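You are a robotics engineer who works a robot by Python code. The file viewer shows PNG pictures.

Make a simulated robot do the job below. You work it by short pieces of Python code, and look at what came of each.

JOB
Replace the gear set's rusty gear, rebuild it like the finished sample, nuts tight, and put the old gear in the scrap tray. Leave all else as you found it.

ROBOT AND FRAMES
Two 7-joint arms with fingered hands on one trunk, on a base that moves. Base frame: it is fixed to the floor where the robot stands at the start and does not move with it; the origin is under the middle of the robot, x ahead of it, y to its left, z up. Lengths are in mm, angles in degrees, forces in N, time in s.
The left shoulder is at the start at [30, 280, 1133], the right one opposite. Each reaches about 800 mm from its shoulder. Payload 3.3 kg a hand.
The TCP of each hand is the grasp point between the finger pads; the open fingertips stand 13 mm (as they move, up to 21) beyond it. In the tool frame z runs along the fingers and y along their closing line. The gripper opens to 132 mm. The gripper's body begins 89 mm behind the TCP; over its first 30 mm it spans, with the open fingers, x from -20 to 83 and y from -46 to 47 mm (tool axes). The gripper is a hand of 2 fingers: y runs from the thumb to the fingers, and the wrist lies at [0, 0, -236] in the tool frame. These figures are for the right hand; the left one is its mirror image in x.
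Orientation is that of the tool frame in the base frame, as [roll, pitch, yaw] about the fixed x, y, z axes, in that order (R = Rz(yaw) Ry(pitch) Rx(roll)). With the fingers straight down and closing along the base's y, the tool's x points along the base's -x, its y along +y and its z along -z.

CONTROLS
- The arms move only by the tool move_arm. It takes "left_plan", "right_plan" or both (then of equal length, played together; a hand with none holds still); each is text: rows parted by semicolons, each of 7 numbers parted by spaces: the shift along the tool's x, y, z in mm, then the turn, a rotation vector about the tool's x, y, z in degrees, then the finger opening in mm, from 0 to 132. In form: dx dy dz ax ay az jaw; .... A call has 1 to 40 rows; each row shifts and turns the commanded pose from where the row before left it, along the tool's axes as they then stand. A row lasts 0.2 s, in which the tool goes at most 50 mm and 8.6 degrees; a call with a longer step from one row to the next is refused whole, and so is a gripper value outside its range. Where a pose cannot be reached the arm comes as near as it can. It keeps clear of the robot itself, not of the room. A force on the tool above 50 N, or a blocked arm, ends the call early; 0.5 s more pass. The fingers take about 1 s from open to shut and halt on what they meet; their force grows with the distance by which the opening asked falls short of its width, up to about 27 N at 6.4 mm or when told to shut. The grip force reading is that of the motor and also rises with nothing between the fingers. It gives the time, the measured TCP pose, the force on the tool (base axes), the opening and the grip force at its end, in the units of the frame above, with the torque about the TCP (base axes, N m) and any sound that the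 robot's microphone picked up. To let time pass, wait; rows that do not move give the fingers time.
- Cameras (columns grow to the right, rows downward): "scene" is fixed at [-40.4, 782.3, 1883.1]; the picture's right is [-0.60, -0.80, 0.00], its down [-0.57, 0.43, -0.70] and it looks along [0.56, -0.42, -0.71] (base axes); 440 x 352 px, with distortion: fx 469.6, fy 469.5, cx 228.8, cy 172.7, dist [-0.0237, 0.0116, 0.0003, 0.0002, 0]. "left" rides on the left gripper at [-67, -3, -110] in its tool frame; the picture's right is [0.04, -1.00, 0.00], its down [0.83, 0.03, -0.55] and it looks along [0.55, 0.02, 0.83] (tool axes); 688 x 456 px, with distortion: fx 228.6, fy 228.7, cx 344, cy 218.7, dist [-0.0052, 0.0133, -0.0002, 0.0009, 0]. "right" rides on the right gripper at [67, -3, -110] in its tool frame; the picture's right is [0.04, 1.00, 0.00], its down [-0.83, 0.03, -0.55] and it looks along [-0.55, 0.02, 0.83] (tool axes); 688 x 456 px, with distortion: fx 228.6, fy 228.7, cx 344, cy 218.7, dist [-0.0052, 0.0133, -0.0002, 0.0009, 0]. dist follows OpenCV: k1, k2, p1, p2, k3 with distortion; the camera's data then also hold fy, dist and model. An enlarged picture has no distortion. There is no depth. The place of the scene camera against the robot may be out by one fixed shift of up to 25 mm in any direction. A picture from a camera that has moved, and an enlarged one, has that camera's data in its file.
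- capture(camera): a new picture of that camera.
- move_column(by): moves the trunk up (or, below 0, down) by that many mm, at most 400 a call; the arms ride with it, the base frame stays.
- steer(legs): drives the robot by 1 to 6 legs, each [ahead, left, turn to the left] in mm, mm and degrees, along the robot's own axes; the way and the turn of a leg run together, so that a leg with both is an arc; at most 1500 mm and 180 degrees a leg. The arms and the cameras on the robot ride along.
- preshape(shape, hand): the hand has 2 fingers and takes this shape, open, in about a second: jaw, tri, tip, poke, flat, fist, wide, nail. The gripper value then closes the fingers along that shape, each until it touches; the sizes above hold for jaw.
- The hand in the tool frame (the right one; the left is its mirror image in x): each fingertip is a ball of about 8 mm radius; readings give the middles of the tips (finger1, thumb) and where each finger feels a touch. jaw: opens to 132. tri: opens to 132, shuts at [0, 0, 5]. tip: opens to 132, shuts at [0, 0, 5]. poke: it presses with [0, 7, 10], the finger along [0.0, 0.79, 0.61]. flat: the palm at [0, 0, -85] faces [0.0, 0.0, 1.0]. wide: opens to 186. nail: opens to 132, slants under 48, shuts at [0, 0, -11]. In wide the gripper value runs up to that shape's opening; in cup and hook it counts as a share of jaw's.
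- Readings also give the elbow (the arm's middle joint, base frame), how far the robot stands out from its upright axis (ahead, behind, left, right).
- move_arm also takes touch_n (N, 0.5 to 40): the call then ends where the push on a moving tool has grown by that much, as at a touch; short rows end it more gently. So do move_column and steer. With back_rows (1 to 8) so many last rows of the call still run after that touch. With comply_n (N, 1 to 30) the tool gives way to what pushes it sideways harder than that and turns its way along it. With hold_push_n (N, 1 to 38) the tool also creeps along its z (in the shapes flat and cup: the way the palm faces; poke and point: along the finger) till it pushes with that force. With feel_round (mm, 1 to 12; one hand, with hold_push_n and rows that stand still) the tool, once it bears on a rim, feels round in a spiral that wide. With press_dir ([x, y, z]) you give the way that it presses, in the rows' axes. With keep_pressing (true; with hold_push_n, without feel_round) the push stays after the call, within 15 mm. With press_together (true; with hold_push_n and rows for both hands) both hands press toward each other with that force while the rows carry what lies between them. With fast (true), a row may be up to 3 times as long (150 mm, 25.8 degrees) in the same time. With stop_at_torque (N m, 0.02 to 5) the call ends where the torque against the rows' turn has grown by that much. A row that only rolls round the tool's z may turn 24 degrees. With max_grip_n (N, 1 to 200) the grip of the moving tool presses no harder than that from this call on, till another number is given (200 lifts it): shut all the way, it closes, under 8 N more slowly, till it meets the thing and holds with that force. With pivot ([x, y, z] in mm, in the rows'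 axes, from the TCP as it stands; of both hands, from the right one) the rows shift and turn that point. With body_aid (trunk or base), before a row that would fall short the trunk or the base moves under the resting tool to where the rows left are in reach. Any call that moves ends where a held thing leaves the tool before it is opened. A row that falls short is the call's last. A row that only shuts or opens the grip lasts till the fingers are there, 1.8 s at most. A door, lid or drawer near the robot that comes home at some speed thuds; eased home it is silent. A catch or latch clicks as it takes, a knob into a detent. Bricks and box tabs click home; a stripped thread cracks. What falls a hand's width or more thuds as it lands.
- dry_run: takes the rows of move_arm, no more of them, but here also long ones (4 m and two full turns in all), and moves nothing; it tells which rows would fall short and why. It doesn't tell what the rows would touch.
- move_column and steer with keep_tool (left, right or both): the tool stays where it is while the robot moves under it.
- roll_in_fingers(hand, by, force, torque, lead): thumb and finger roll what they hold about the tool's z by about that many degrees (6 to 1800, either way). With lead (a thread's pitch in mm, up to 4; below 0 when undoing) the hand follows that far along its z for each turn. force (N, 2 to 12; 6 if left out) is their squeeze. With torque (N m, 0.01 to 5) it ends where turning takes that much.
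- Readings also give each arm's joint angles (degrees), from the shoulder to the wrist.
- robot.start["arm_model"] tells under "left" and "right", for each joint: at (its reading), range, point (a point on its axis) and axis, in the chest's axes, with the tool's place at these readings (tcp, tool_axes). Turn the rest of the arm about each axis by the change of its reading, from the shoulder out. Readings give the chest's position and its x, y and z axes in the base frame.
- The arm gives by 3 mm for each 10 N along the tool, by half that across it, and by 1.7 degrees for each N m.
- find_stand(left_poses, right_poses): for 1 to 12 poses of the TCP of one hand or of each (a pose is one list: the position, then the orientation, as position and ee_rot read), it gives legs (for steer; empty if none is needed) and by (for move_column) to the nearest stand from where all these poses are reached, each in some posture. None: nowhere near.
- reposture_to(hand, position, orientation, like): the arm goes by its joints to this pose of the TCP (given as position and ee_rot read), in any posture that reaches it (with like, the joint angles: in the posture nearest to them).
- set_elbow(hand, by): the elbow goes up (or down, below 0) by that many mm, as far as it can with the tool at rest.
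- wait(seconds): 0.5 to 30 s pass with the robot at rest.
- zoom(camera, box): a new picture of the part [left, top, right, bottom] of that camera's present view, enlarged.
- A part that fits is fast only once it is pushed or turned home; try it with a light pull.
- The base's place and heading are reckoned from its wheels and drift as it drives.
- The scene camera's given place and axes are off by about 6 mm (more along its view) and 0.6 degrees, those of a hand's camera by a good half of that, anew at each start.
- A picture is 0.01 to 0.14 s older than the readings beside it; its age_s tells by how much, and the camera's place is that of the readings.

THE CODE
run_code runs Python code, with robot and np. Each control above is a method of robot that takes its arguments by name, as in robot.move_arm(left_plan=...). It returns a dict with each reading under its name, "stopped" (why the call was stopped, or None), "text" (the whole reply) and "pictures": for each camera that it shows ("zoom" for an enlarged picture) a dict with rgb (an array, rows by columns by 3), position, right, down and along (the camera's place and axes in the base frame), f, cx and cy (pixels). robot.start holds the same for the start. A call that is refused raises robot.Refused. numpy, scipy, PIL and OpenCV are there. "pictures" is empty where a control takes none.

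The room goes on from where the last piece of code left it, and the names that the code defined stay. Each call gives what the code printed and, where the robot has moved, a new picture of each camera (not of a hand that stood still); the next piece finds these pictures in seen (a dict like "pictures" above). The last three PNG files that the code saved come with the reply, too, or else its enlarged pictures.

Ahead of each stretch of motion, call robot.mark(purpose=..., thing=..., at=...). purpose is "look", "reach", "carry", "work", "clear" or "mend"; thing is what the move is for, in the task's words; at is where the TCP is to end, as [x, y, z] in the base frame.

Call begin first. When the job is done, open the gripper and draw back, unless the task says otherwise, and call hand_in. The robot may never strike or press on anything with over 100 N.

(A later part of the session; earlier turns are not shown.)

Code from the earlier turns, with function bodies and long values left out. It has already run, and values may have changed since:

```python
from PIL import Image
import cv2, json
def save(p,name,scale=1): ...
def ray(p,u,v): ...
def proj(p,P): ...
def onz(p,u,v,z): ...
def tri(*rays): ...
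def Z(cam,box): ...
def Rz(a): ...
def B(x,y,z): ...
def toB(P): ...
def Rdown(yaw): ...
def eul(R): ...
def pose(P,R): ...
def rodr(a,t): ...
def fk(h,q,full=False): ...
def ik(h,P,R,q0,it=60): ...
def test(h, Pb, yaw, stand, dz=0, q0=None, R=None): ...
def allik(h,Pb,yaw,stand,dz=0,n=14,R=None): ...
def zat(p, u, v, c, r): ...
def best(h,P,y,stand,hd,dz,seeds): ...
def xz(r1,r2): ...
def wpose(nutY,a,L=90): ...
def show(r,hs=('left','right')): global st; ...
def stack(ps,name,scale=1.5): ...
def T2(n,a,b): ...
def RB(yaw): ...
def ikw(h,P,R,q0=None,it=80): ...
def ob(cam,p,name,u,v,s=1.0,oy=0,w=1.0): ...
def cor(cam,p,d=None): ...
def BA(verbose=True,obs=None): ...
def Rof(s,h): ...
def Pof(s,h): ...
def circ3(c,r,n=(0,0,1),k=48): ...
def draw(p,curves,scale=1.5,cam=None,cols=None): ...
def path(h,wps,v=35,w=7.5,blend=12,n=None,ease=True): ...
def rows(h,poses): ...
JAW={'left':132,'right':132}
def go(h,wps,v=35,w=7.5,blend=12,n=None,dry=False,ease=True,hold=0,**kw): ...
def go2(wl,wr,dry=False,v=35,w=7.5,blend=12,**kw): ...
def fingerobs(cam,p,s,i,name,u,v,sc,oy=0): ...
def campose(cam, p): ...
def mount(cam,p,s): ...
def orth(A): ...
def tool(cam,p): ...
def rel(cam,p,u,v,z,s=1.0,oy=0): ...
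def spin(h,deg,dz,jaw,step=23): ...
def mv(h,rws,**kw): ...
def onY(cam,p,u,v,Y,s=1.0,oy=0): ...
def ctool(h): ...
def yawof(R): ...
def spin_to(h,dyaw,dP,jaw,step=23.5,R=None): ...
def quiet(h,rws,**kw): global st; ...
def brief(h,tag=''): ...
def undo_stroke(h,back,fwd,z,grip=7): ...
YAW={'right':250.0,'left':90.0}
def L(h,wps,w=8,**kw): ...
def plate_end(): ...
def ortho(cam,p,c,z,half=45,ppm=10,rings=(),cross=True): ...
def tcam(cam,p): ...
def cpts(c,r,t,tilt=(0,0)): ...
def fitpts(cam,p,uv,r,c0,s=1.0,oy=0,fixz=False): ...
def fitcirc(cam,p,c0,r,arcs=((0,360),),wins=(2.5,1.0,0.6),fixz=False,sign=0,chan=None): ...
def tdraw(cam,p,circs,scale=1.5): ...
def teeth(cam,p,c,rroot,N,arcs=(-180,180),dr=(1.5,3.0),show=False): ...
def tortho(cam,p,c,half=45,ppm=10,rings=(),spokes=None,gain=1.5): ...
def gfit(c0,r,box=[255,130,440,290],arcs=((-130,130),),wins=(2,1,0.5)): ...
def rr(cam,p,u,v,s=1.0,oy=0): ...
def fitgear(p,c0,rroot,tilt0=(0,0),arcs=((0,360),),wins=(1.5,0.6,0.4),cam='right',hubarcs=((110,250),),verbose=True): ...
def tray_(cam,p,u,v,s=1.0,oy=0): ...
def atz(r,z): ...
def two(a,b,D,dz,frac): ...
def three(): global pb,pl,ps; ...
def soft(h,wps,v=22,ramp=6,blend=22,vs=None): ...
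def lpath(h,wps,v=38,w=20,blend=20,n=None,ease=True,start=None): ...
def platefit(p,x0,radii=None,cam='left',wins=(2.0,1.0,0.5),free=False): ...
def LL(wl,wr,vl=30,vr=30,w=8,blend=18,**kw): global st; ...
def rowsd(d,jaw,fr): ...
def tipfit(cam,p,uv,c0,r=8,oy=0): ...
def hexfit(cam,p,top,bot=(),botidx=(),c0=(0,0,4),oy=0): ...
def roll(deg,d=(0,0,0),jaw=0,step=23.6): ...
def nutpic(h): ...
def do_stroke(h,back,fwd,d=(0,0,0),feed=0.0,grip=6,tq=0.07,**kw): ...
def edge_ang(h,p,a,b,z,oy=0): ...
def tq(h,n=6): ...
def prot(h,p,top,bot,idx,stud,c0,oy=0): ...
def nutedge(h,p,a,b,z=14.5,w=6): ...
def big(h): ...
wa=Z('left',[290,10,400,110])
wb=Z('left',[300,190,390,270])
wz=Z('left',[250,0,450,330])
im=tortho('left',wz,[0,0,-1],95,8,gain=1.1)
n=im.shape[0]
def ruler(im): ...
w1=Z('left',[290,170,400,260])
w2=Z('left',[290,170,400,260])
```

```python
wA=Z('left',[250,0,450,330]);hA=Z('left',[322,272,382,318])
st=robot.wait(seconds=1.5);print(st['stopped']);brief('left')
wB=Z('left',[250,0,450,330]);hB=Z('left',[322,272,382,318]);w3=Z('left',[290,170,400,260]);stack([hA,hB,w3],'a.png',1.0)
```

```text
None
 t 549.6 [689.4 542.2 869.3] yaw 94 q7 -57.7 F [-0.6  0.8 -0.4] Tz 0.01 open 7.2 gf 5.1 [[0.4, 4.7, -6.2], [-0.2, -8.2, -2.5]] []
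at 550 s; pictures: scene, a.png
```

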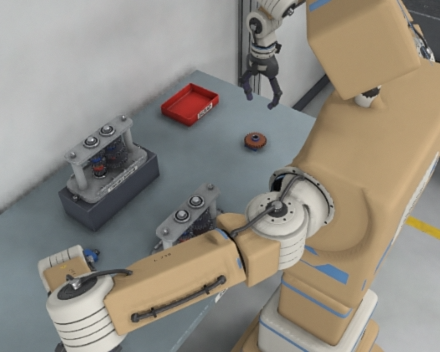

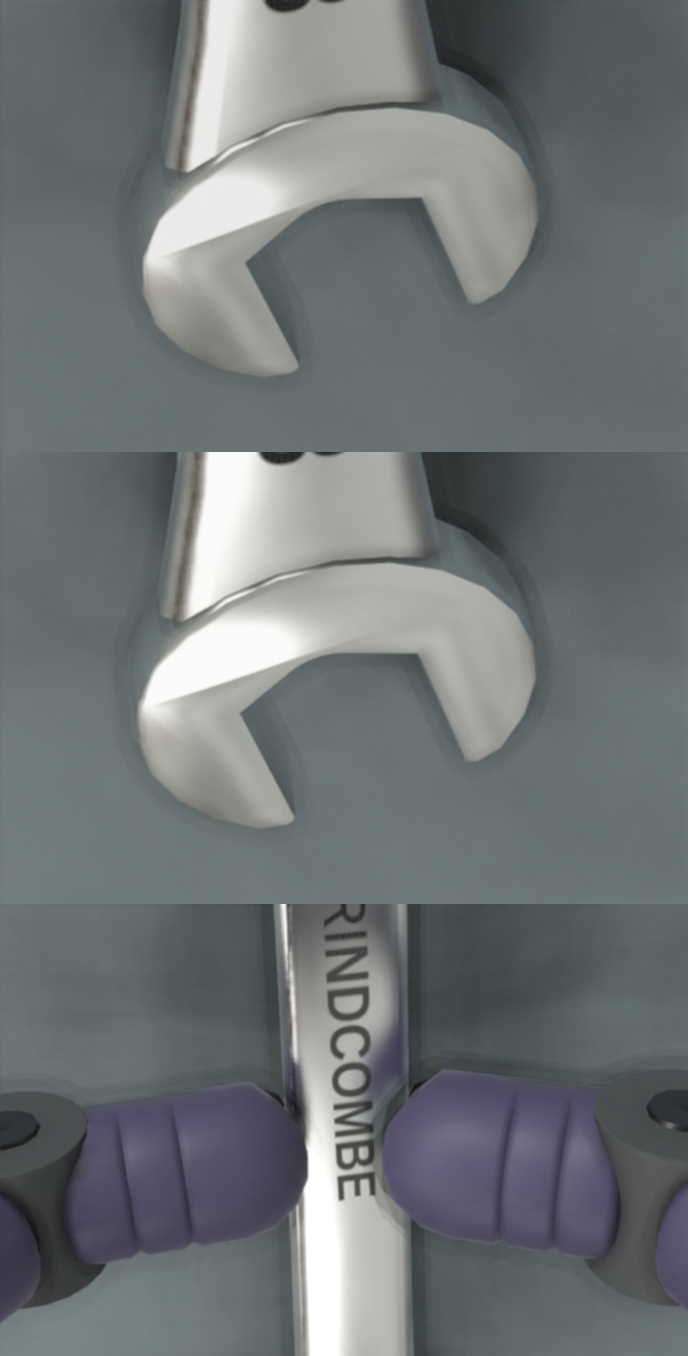

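```python
cr,e=fitcirc('left',wa,[-83.6,6.9,54],10.4,wins=(1.5,0.6),arcs=((20,340),));print('ring on bench',cr,e)
hp=[(374,777),(345,713),(421,692),(452,751)]  # tip+y, inner+y, inner-y, tip-y in wb
for z_ in (55,56,57): 
    M=np.array([atz(tray_('left',wb,*v,1,452),z_) for v in hp]);print(z_,M[:,:2].ravel(),np.linalg.norm(M[0]-M[3]),np.linalg.norm(M[1]-M[2]))
im1=tortho('left',wB,[0,0,-6],95,8,gain=1.1);Image.fromarray(ruler(im1)).save('a.png')
rB_=Z('left',[300,0,385,75]);Image.fromarray(np.vstack([rB_['rgb'],Z('right',[320,370,385,405])['rgb']])).save('b.png')
```

```text
ring on bench [-83.2   6.3  53.5] 0.06
55 [ 75.9  -3.4  62.1   1.   58.3 -11.4  70.8 -16.5] 14.082875639707643 12.956590039223043
56 [ 76.8  -3.4  62.8   1.   59.  -11.4  71.6 -16.6] 14.167691650174643 13.034622843353231
57 [ 77.7  -3.4  63.6   1.1  59.8 -11.5  72.5 -16.6] 14.252507660641617 13.112655647483425
at 550 s; pictures: a.png, b.png
```

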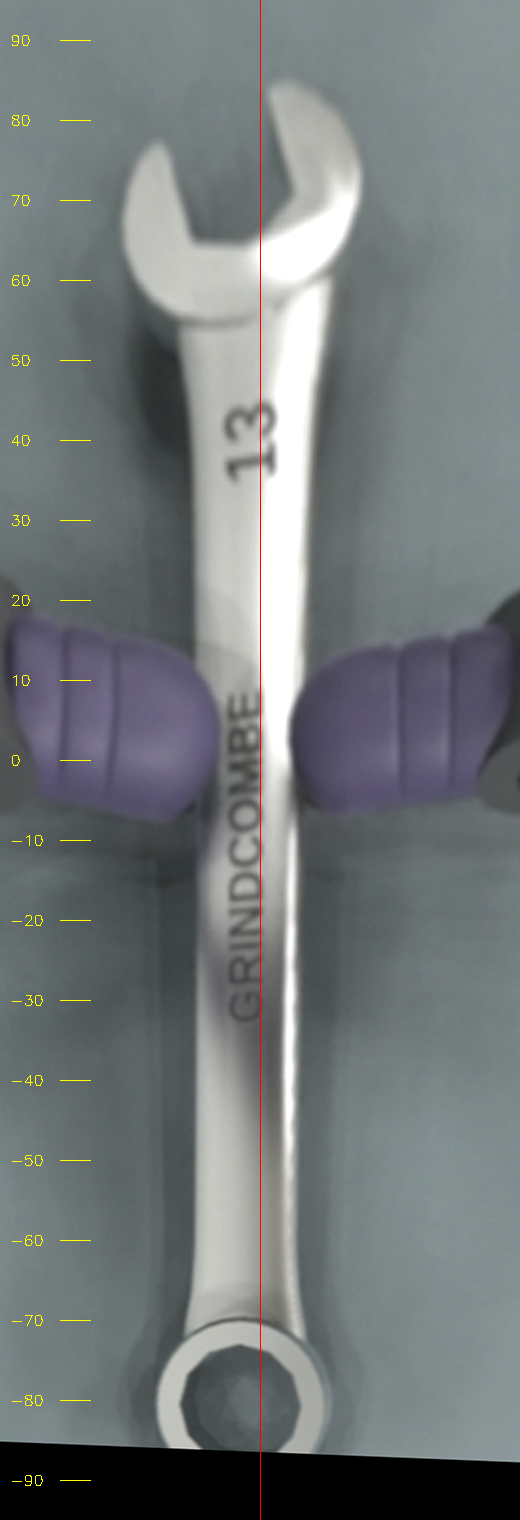

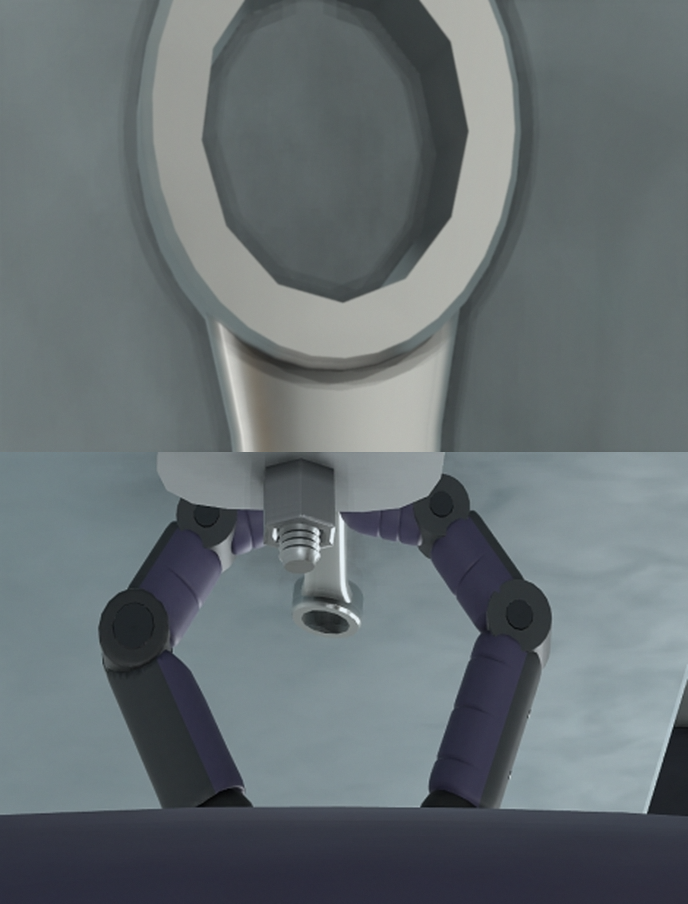

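```python
robot.mark(purpose='mend',thing='wrench',at=B(690,540,858).tolist())
r=quiet('left',['0 0 3 0 0 0 0','0 0 4 0 0 0 0','0 0 2 0 0 0 0']+['0 0 1 0 0 0 0']*4,touch_n=2);brief('left')
r=quiet('left',['0 0 0 0 0 0 14','0 0 0 0 0 0 26']);brief('left')
robot.mark(purpose='clear',thing='wrench',at=B(690,540,900).tolist())
YAW['left']=94
r=L('left',[(690,540,905,94,30)],v=20)
wz=Z('left',[270,0,420,280]);Image.fromarray(ruler(tortho('left',wz,[0,0,39],95,8,gain=1.1))).save('a.png')
```

```text
STOP stopped in row 5 (left hand): the force on the tool changed by as much as was asked; the commanded pose now lies on the row's line, as far along as the tool got
 t 551.1 [690.6 541.9 859.6] yaw 94 q7 -58.3 F [-1.2  1.3  0.7] Tz 0.0 open 7.6 gf 5.6 [[0.5, 5.9, -4.6], [0.8, -8.0, -4.2]] []
 t 552.4 [690.6 541.7 859.7] yaw 94 q7 -58.3 F [-0.1  0.8 -0.7] Tz -0.01 open 24.5 gf 0.0 None []
 t 553.7 [688.4 540.6 903.9] yaw 94 q7 -56.2 F [-0.1  0.3 -0.4] Tz -0.01 open 28.7 gf 0.0 None []
at 554 s; pictures: scene, left, a.png
```

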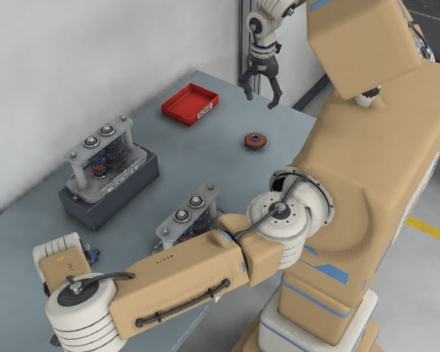

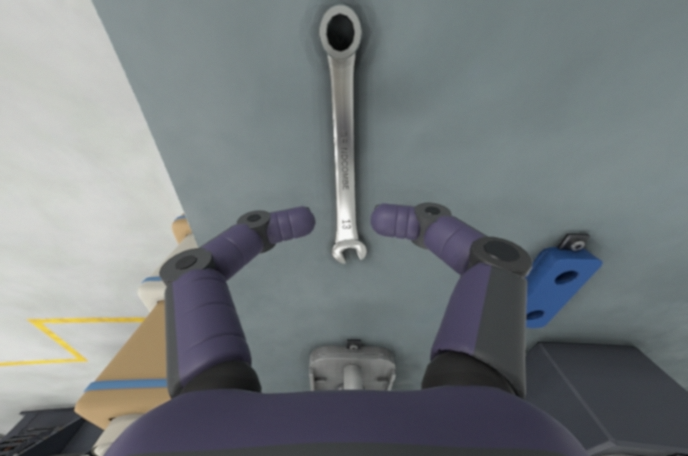

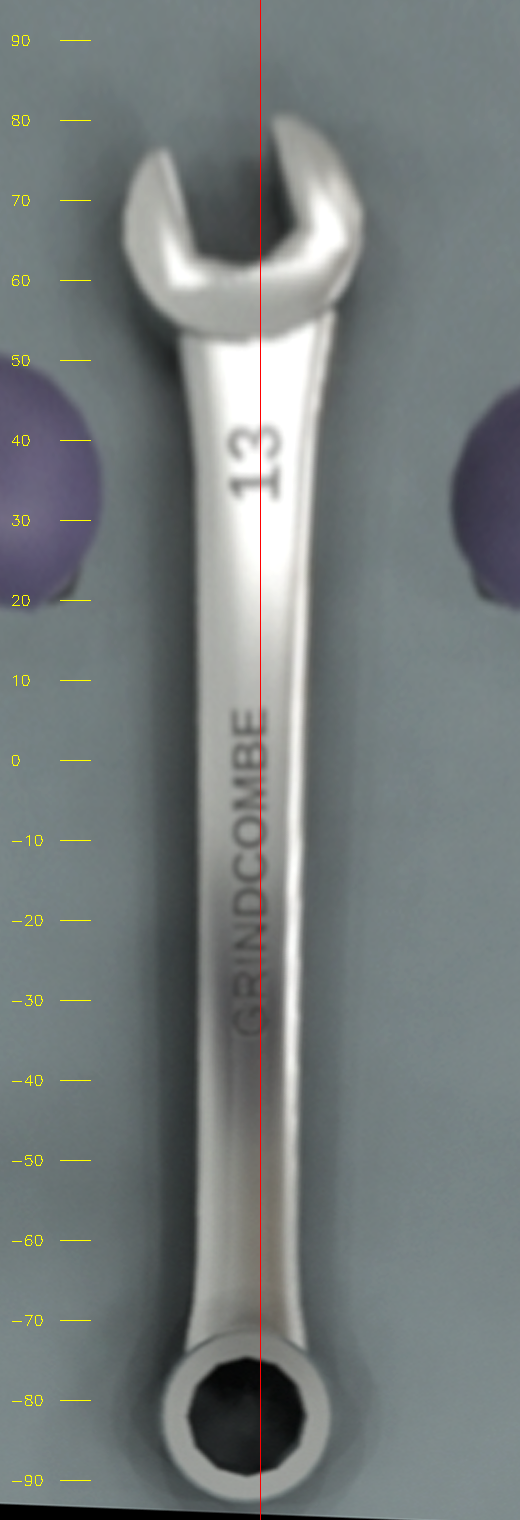

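```python
robot.mark(purpose='reach',thing='left nut',at=B(711,283,1020).tolist())
st=robot.preshape(shape='tip',hand='left');JAW['left']=min(132,st['left_opening']);print(st['stopped'])
r=L('left',[(695,470,1000,100,60),(706,340,1045,114,30),(711,283,1040,120,24),(711,283,1021,120,24)],v=32,blend=18)
pL=Z('left',[305,160,385,225]);Image.fromarray(pL['rgb']).save('a.png')
```

```text
None
 t 558.1 [ 709.9  286.2 1020.1] yaw 120 q7 26.2 F [0.4 0.2 0.4] Tz 0.02 open 23.3 gf 0.0 None []
at 558 s; pictures: scene, left, a.png
```

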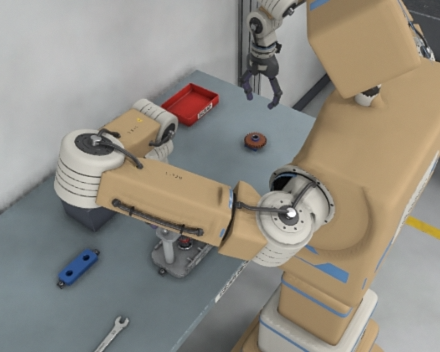

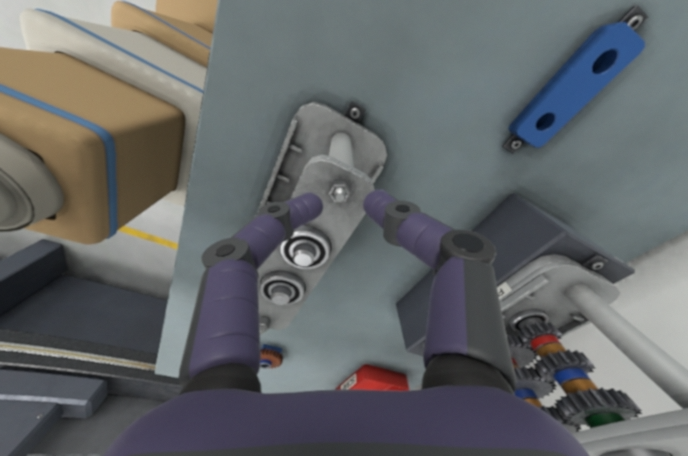

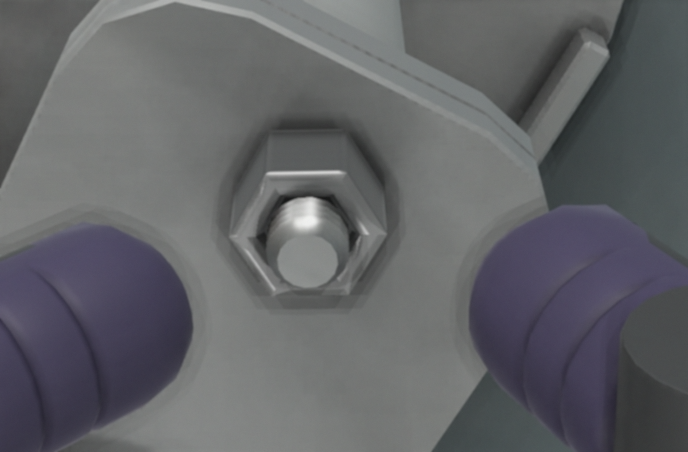

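```python
y=prot('left',pL,[(266,171),(346,170),(388,233),(351,294),(273,295),(229,235)],[(271,130),(346,129)],(0,1),(307,262),(2,2,23))
dx,dy,dz=y[0]-0.7,y[1]-0.3,y[2]-5.6
r=quiet('left',rowsd([dx,dy,dz],22,[(.3,.12),(.4,.3),(.3,.3),(0,.18),(0,.1)]),touch_n=3);brief('left')
p0=nutpic('left');Image.fromarray(p0['rgb']).save('a.png')
```

```text
nut [1.75, 2.36, 23.64, 0.59, 1.82] phase 150.7 bottom [2.07, 2.25, 33.63] rms 0.6
   protrusion 5.54
 t 559.4 [ 709.9  281.  1004.7] yaw 120 q7 26.4 F [-0.   0.2  0.6] Tz -0.03 open 21.8 gf 0.1 None []
at 559 s; pictures: scene, left, a.png
```

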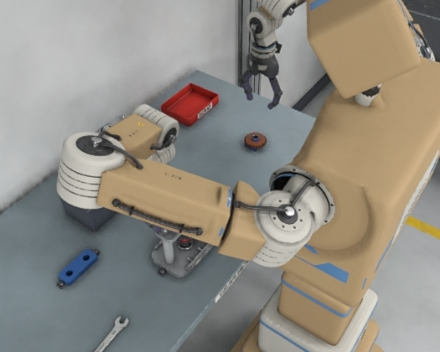

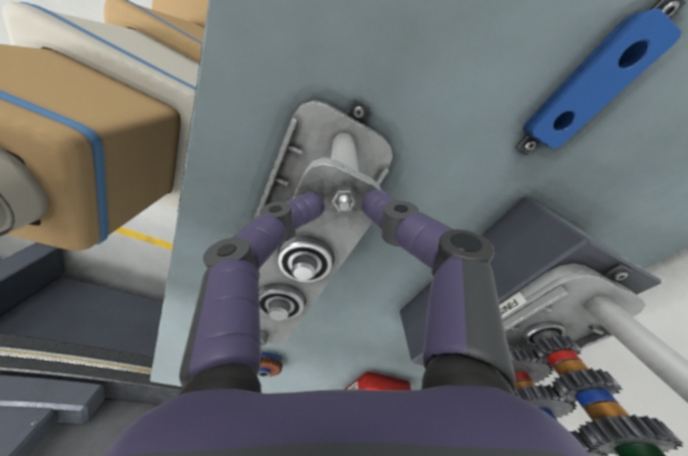

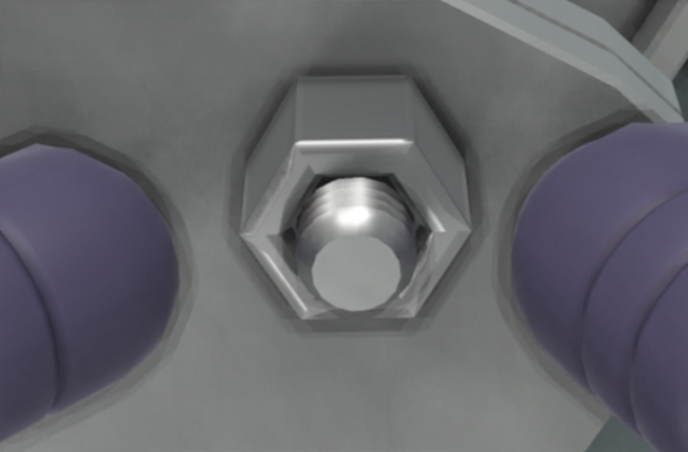

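```python
y=prot('left',p0,[(295,141),(414,140),(472,230),(415,318),(301,320),(240,234)],[(299,76),(409,75)],(0,1),(356,273),(-1,0,6))
tgt=atz(tray_('left',p0,333,324),-0.6);print(tgt)
d=np.array([y[0]-tgt[0],y[1]-tgt[1],y[2]-4.7]);print(d)
r=quiet('left',['%.2f %.2f %.2f 0 0 0.7 21'%(d[0],d[1],d[2]*.4),'0 0 %.2f 0 0 0 21'%(d[2]*.6)],touch_n=3);brief('left')
p0=nutpic('left');Image.fromarray(p0['rgb']).save('a.png')
```

```text
nut [-2.31, -0.66, 5.52, -0.13, 1.45] phase 151.3 bottom [-2.06, -0.64, 15.51] rms 0.5
   protrusion 5.19
[ 0.8  0.9 -0.6]
[-3.1 -1.6  0.8]
 t 560.1 [ 710.9  285.4 1002. ] yaw 119 q7 25.1 F [-0.2  0.5  0.1] Tz 0.01 open 21.8 gf 0.1 None []
at 560 s; pictures: scene, left, a.png
```

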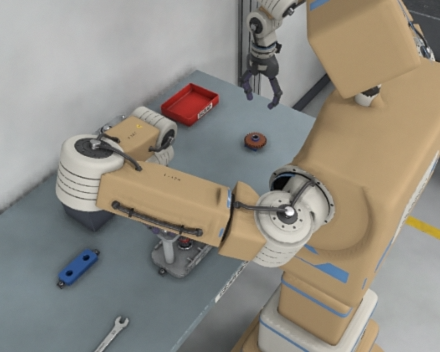

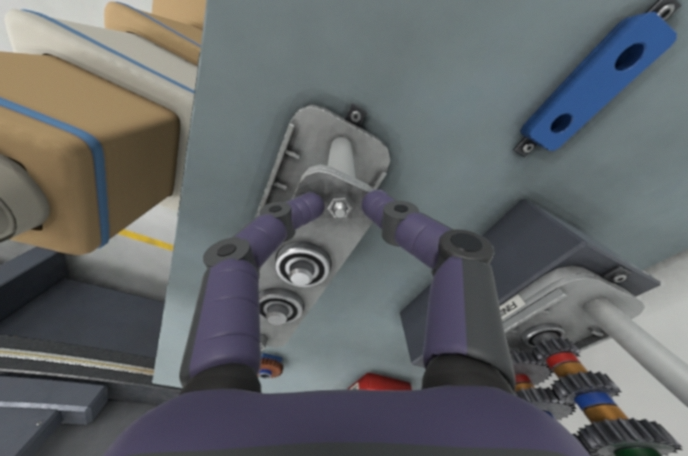

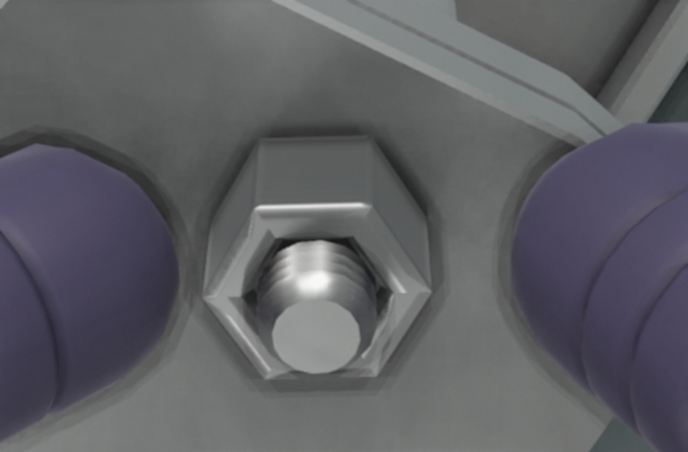

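```python
robot.mark(purpose='work',thing='left nut',at=B(711,283.5,1001.5).tolist())
r=quiet('left',['0.7 1.3 0.5 0 0 0 20','0 0 0 0 0 0 0','0 0 0 0 0 0 0'],max_grip_n=15);P,R=brief('left');print(yawof(R))
p1=nutpic('left')
r=quiet('left',['0 0 0 0 0 -4 0']*3);P,R=brief('left');print(yawof(R))
p2=nutpic('left');stack([p1,p2],'a.png',1.0)
```

```text
t 561.5 [ 708.1  284.5 1002.1] yaw 120 q7 25.6 F [-0.1  0.9  0.5] Tz 0.02 open 9.3 gf 15.1 [[0.0, 6.2, 5.3], [0.4, -7.1, 4.4]] []
119.53857866948393
 t 562.5 [ 709.9  283.6 1001.5] yaw 131 q7 37.6 F [2.2 0.3 0.5] Tz -0.06 open 8.7 gf 15.2 [[1.4, 5.7, 5.3], [-1.2, -7.5, 5.3]] []
131.31223115733815
at 563 s; pictures: scene, left, a.png
```

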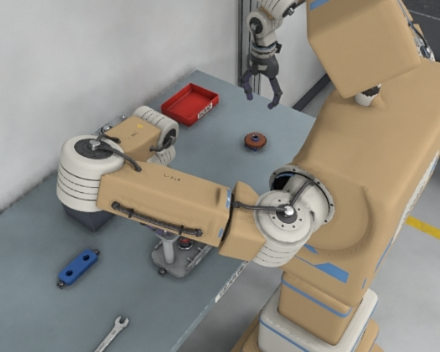

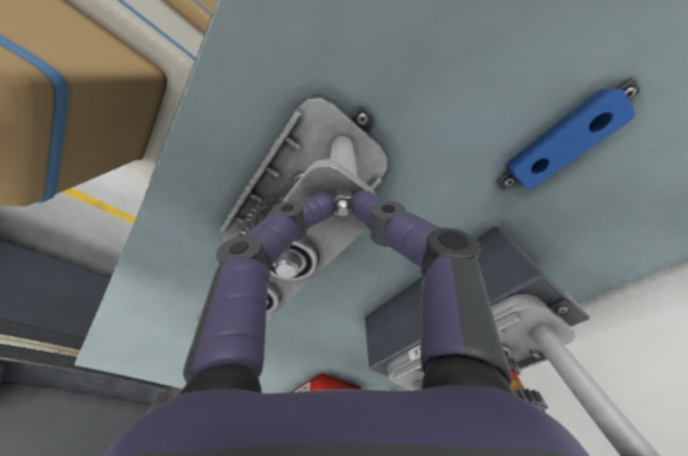

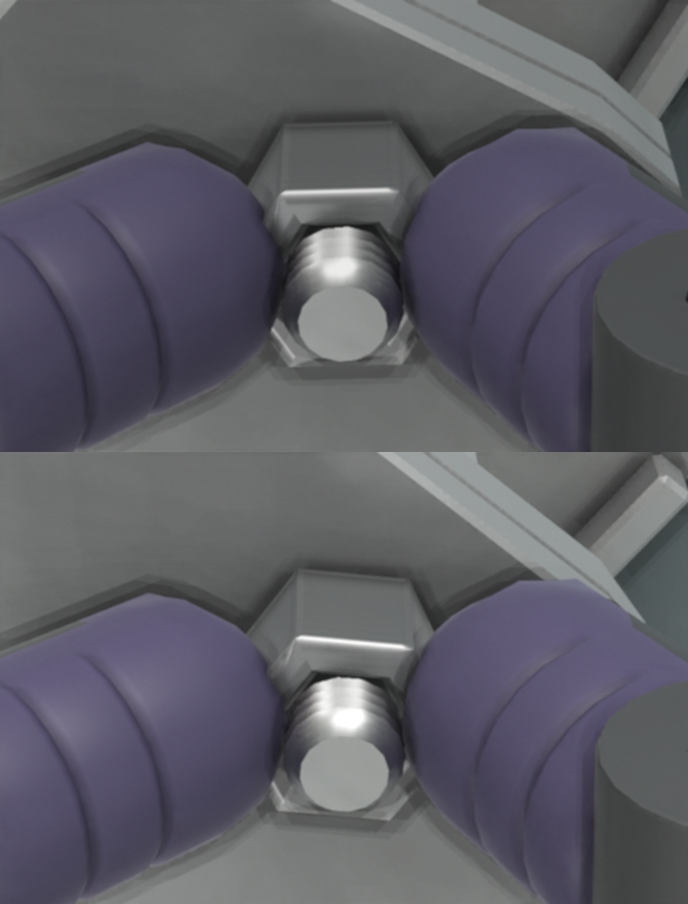

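```python
r=quiet('left',['0 0 0.1 0 0 7 0']*4,max_grip_n=22);P,R=brief('left');print(yawof(R))
p1=nutpic('left')
t=st['left_touch'];off_=(t[0][0]+t[1][0])/2;print(off_)
stack([p2,p1],'a.png',1.0)
```

```text
t 563.7 [ 709.1  284.4 1002.5] yaw 103 q7 10.1 F [ 3.9  0.1 -0.6] Tz 0.15 open 8.7 gf 21.2 [[-0.7, 6.0, 5.1], [0.5, -6.6, 3.2]] []
103.26407792682848
-0.09999999999999998
at 564 s; pictures: scene, left, a.png
```

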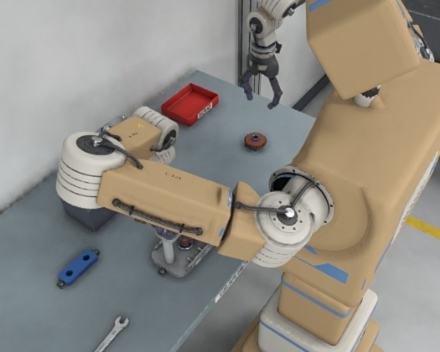

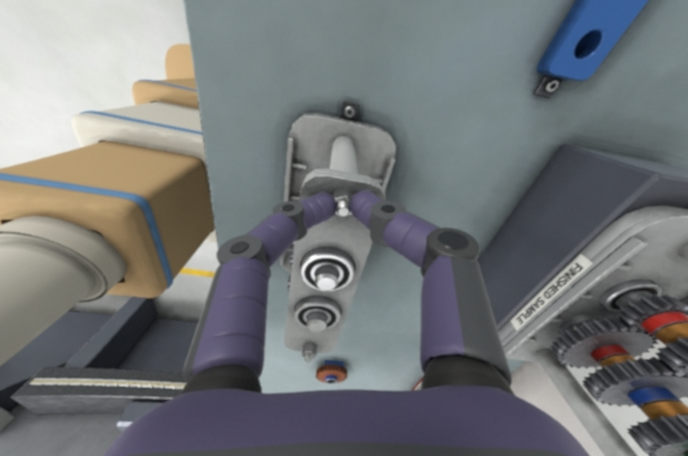

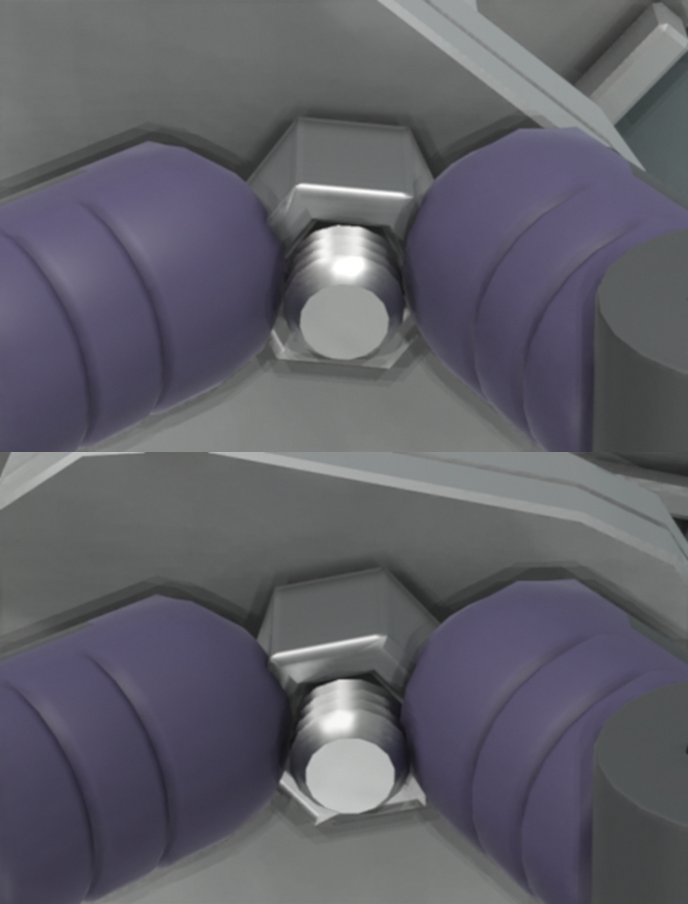

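```python
r=quiet('left',['0 -0.3 0.3 0 0 5 0']*2,max_grip_n=200);P,R=brief('left');print(yawof(R),R.T@np.array(st['left_force']))
p2=nutpic('left');stack([p1,p2],'a.png',1.0)
```

```text
t 564.4 [ 709.5  285.1 1001.7] yaw 94 q7 0.1 F [0.5 0.2 0.6] Tz 0.21 open 9.2 gf 26.7 [[-0.9, 7.2, 5.6], [0.9, -7.3, 4.2]] []
93.5546957456189 [-0.1 -0.5 -0.6]
at 564 s; pictures: scene, left, a.png
```

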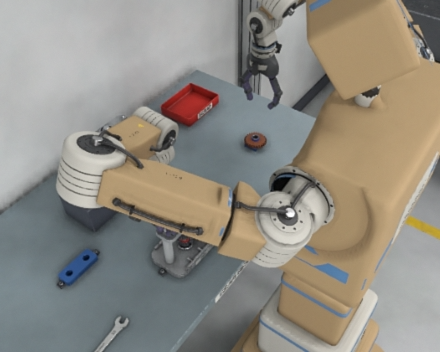

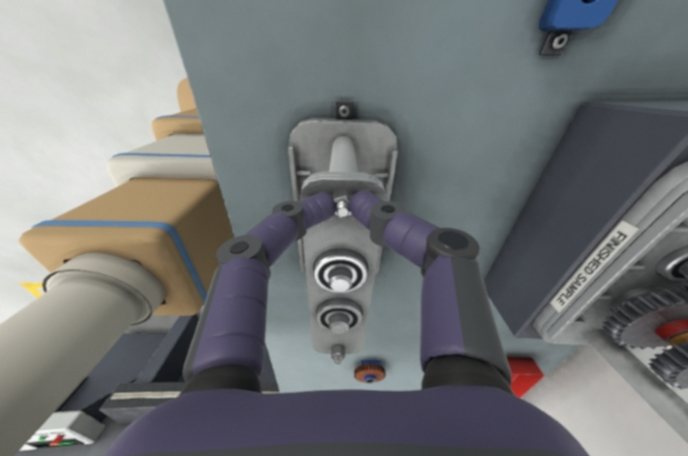

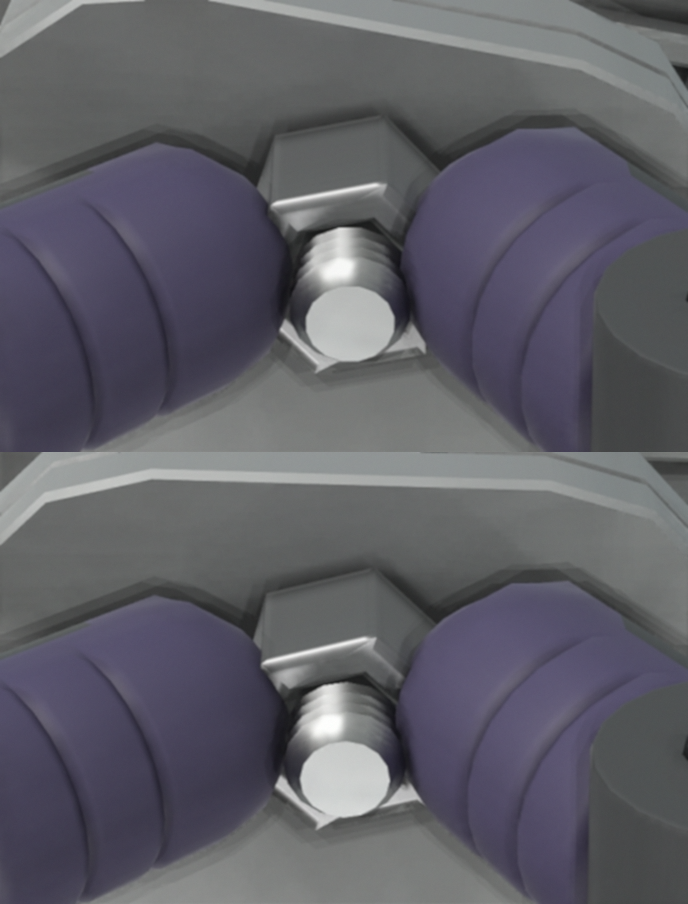

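```python
r=quiet('left',['0.1 0 0.25 0 0 4.5 0']*2);P,R=brief('left');print(yawof(R),R.T@np.array(st['left_force']))
p3=nutpic('left');stack([p2,p3],'a.png',1.0)
```

```text
t 565.1 [ 708.8  285.  1001.6] yaw 85 q7 -9.0 F [0.6 1.3 1.6] Tz 0.2 open 9.4 gf 26.6 [[0.4, 7.4, 5.1], [1.2, -7.2, 3.9]] []
84.65123738486635 [-1.3 -0.5 -1.6]
at 565 s; pictures: scene, left, a.png
```

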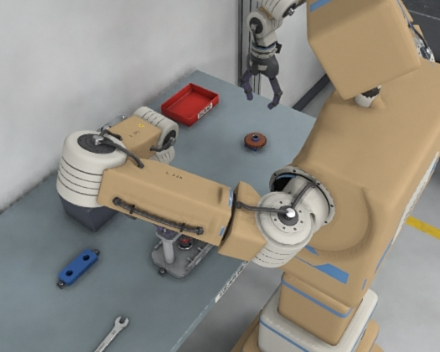

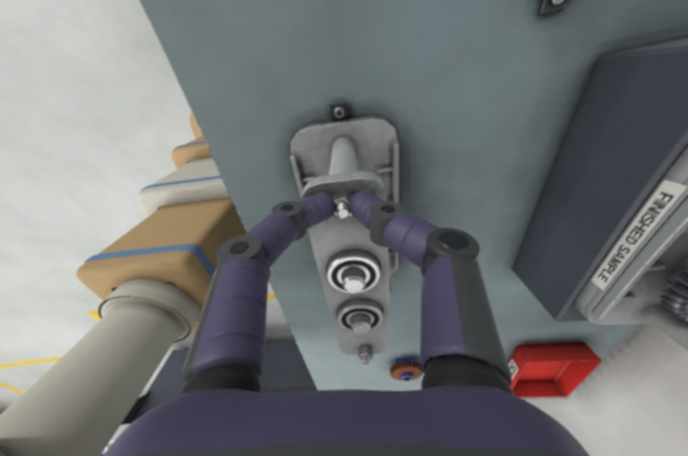

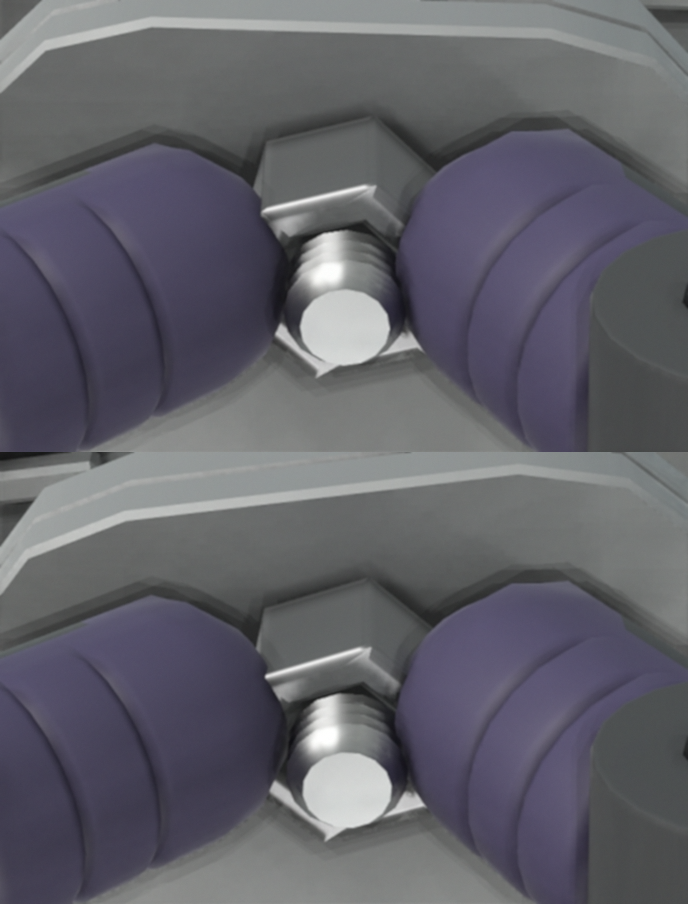

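```python
r=quiet('left',['0.5 0 0 0 0 3 0','0.2 0 0.1 0 0 4 0']);P,R=brief('left');print(yawof(R),R.T@np.array(st['left_force']))
p4=nutpic('left');stack([p3,p4],'a.png',1.0)
```

```text
t 565.8 [ 711.6  289.4 1000.2] yaw 78 q7 -16.0 F [ 1.9 12.5  0.9] Tz -0.05 open 9.6 gf 27.0 [[3.0, 5.8, 3.6], [2.4, -6.2, 3.3]] []
77.72155177371134 [-12.6   0.8  -0.8]
at 566 s; pictures: scene, left, a.png
```

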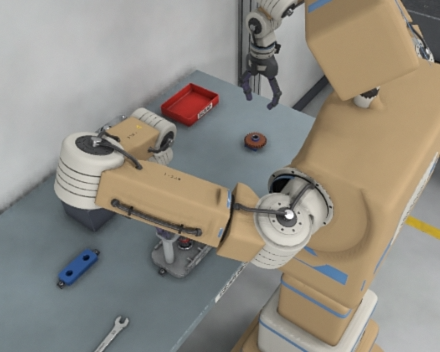

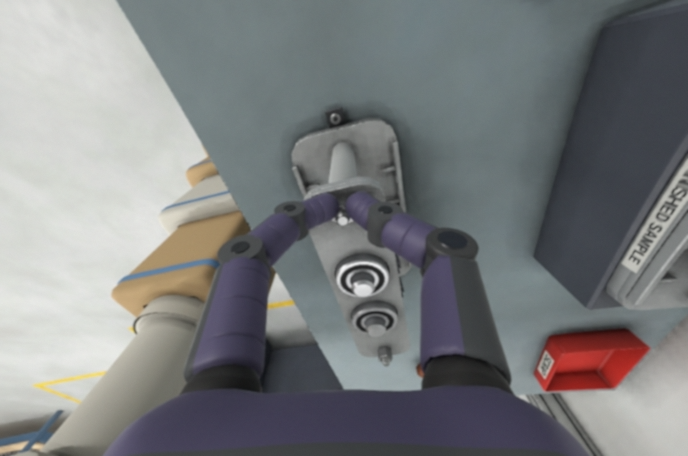

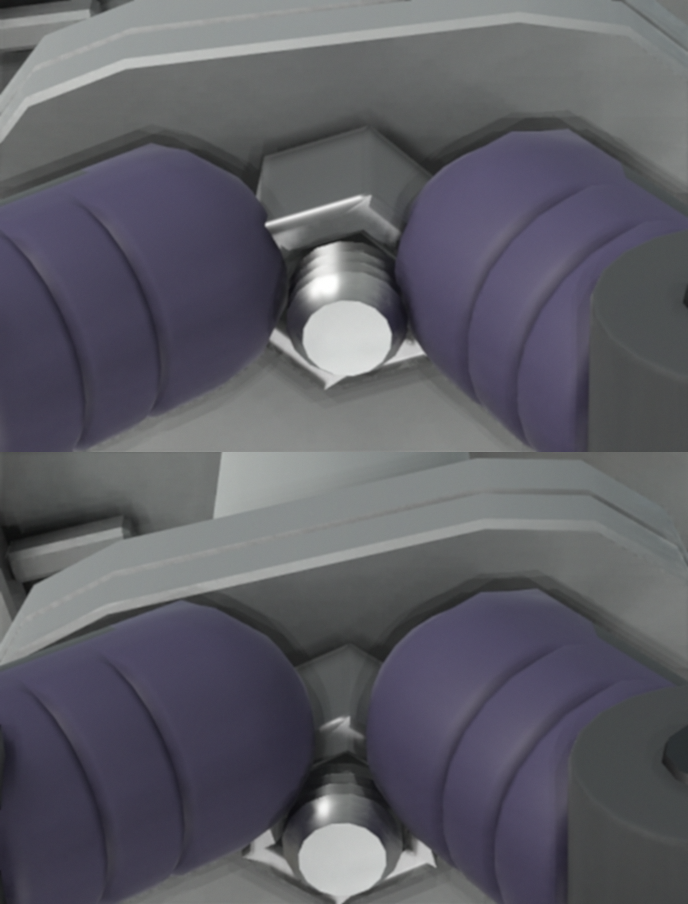

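```python
robot.mark(purpose='clear',thing='left nut',at=B(711,283,1030).tolist())
r=quiet('left',['0 0 0 0 0 0 26']);YAW['left']=78;brief('left')
p5=nutpic('left')
robot.mark(purpose='reach',thing='right nut',at=B(709.5,107.5,1020).tolist())
r=L('left',[(711,285,1042,80,26),(709.5,107.5,1042,99,24),(709.5,107.5,1020,99,24)],v=28,blend=12)
pL=Z('left',[305,160,385,225]);stack([p5,pL],'a.png',1.0)
```

```text
t 567.6 [ 711.6  287.  1001.7] yaw 78 q7 -16.3 F [-0.3  0.3  1.9] Tz 0.0 open 27.7 gf 8.9 [[5.8, 18.9, 13.6], [3.8, -26.3, 14.6]] []
STOP stopped in row 2 (left hand): the held thing left the tool; the commanded pose is now the measured one
 t 568.4 [ 709.8  286.8 1002.2] yaw 78 q7 -16.3 F [-0.3  0.2  2.1] Tz -0.02 open 25.5 gf 0.1 [[2.6, 19.7, 14.6], None] []
at 568 s; pictures: scene, left, a.png
```

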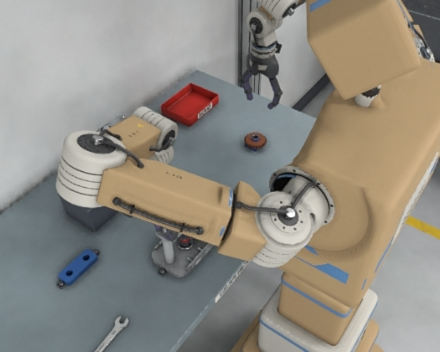

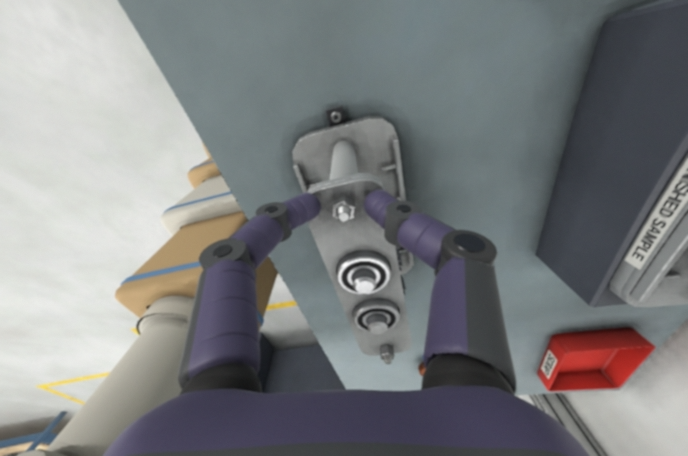

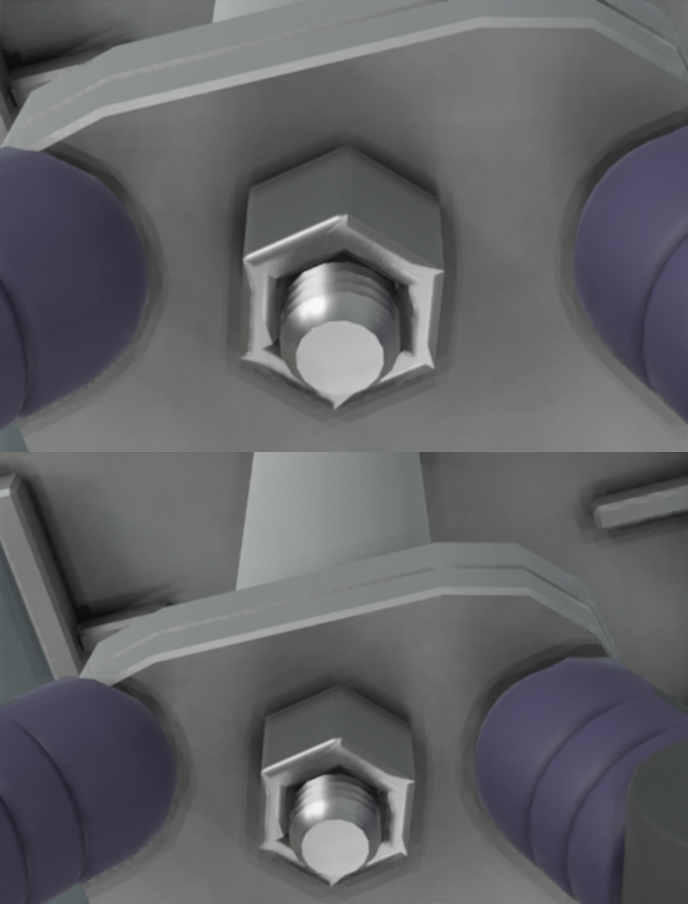

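```python
y=prot('left',p5,[(346,214),(445,270),(435,368),(335,409),(240,359),(243,259)],[(346,146),(440,197),(250,187)],(0,1,5),(340,358),(3,0,5));print(yawof(tool('left',p5)[1]))
r=L('left',[(710,286,1042,80,26),(709.5,107.5,1042,99,24),(709.5,107.5,1020,99,24)],v=28,blend=12)
pL=Z('left',[305,160,385,225]);Image.fromarray(pL['rgb']).save('a.png')
```

```text
nut [3.18, 0.58, 4.31, 0.21, 0.81] phase -174.6 bottom [3.32, 0.54, 14.31] rms 0.9
   protrusion 5.21
77.54116017716973
 t 571.6 [ 709.   109.4 1016.6] yaw 99 q7 17.6 F [-0.1 -0.2 -0.3] Tz -0.01 open 24.6 gf 0.1 None []
at 572 s; pictures: scene, left, a.png
```

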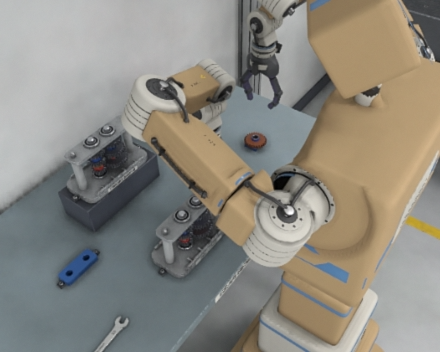

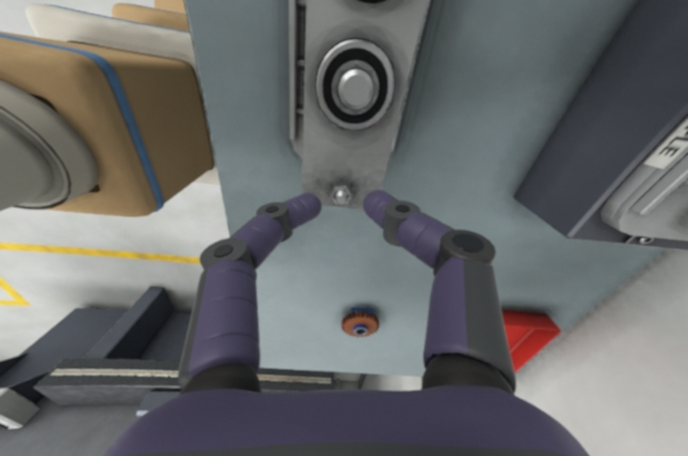

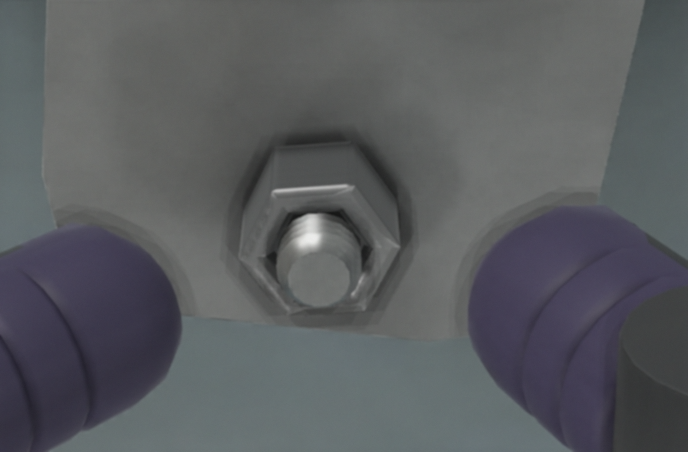

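```python
y=prot('left',pL,[(271,188),(355,184),(400,246),(366,310),(286,313),(239,254)],[(276,146),(351,142)],(0,1),(318,279),(1,1,19))
d=[y[0]-0.8,y[1]-0.4,y[2]-5.3];print(d)
r=quiet('left',rowsd(d,22,[(.3,.12),(.4,.3),(.3,.3),(0,.18),(0,.1)]),touch_n=3);brief('left')
p0=nutpic('left');Image.fromarray(p0['rgb']).save('a.png')
```

```text
nut [1.75, 1.33, 20.3, -0.31, 2.13] phase 148.1 bottom [2.12, 1.39, 30.29] rms 1.2
   protrusion 5.49
[np.float64(0.9514228014820507), np.float64(0.9318184823599199), np.float64(14.999419325902405)]
 t 572.9 [ 708.2  107.8 1004.5] yaw 99 q7 17.8 F [-0.1  0.3  0.4] Tz -0.03 open 21.3 gf 0.1 None []
at 573 s; pictures: scene, left, a.png
```

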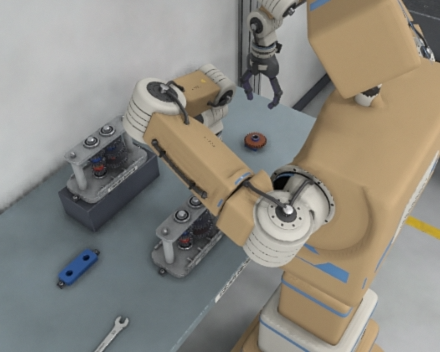

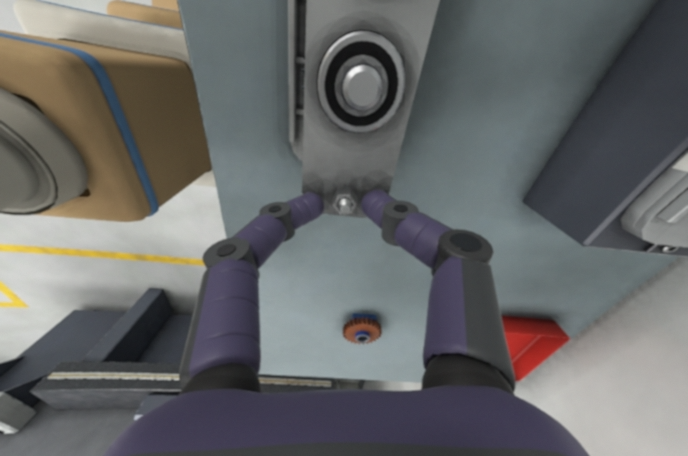

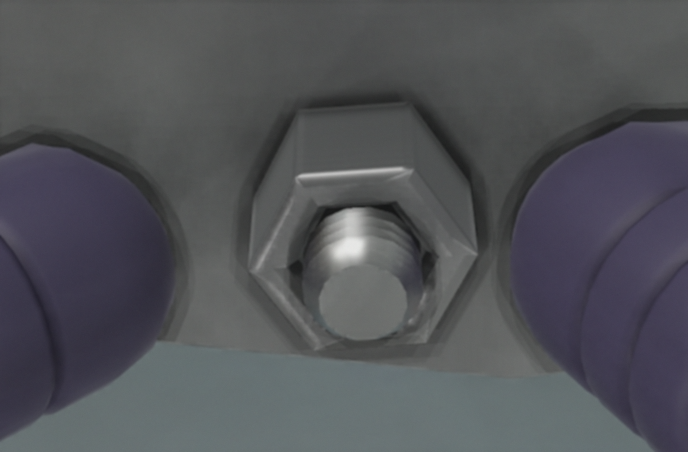

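```python
robot.mark(purpose='work',thing='right nut',at=B(709.5,107.5,1002).tolist())
r=quiet('left',['-0.8 -0.9 0.8 0 0 -1 20','0 0 0 0 0 0 0','0 0 0 0 0 0 0'],max_grip_n=16);P,R=brief('left');print(yawof(R),R.T@np.array(st['left_force']))
p1=nutpic('left');Image.fromarray(p1['rgb']).save('a.png')
```

```text
t 574.2 [ 708.6  107.6 1002.6] yaw 100 q7 18.3 F [ 0.9 -0.8 -0.7] Tz 0.01 open 9.2 gf 15.8 [[0.0, 6.1, 5.5], [-0.8, -7.1, 4.6]] []
99.97341376814074 [ 1.  -0.7  0.7]
at 574 s; pictures: scene, left, a.png
```

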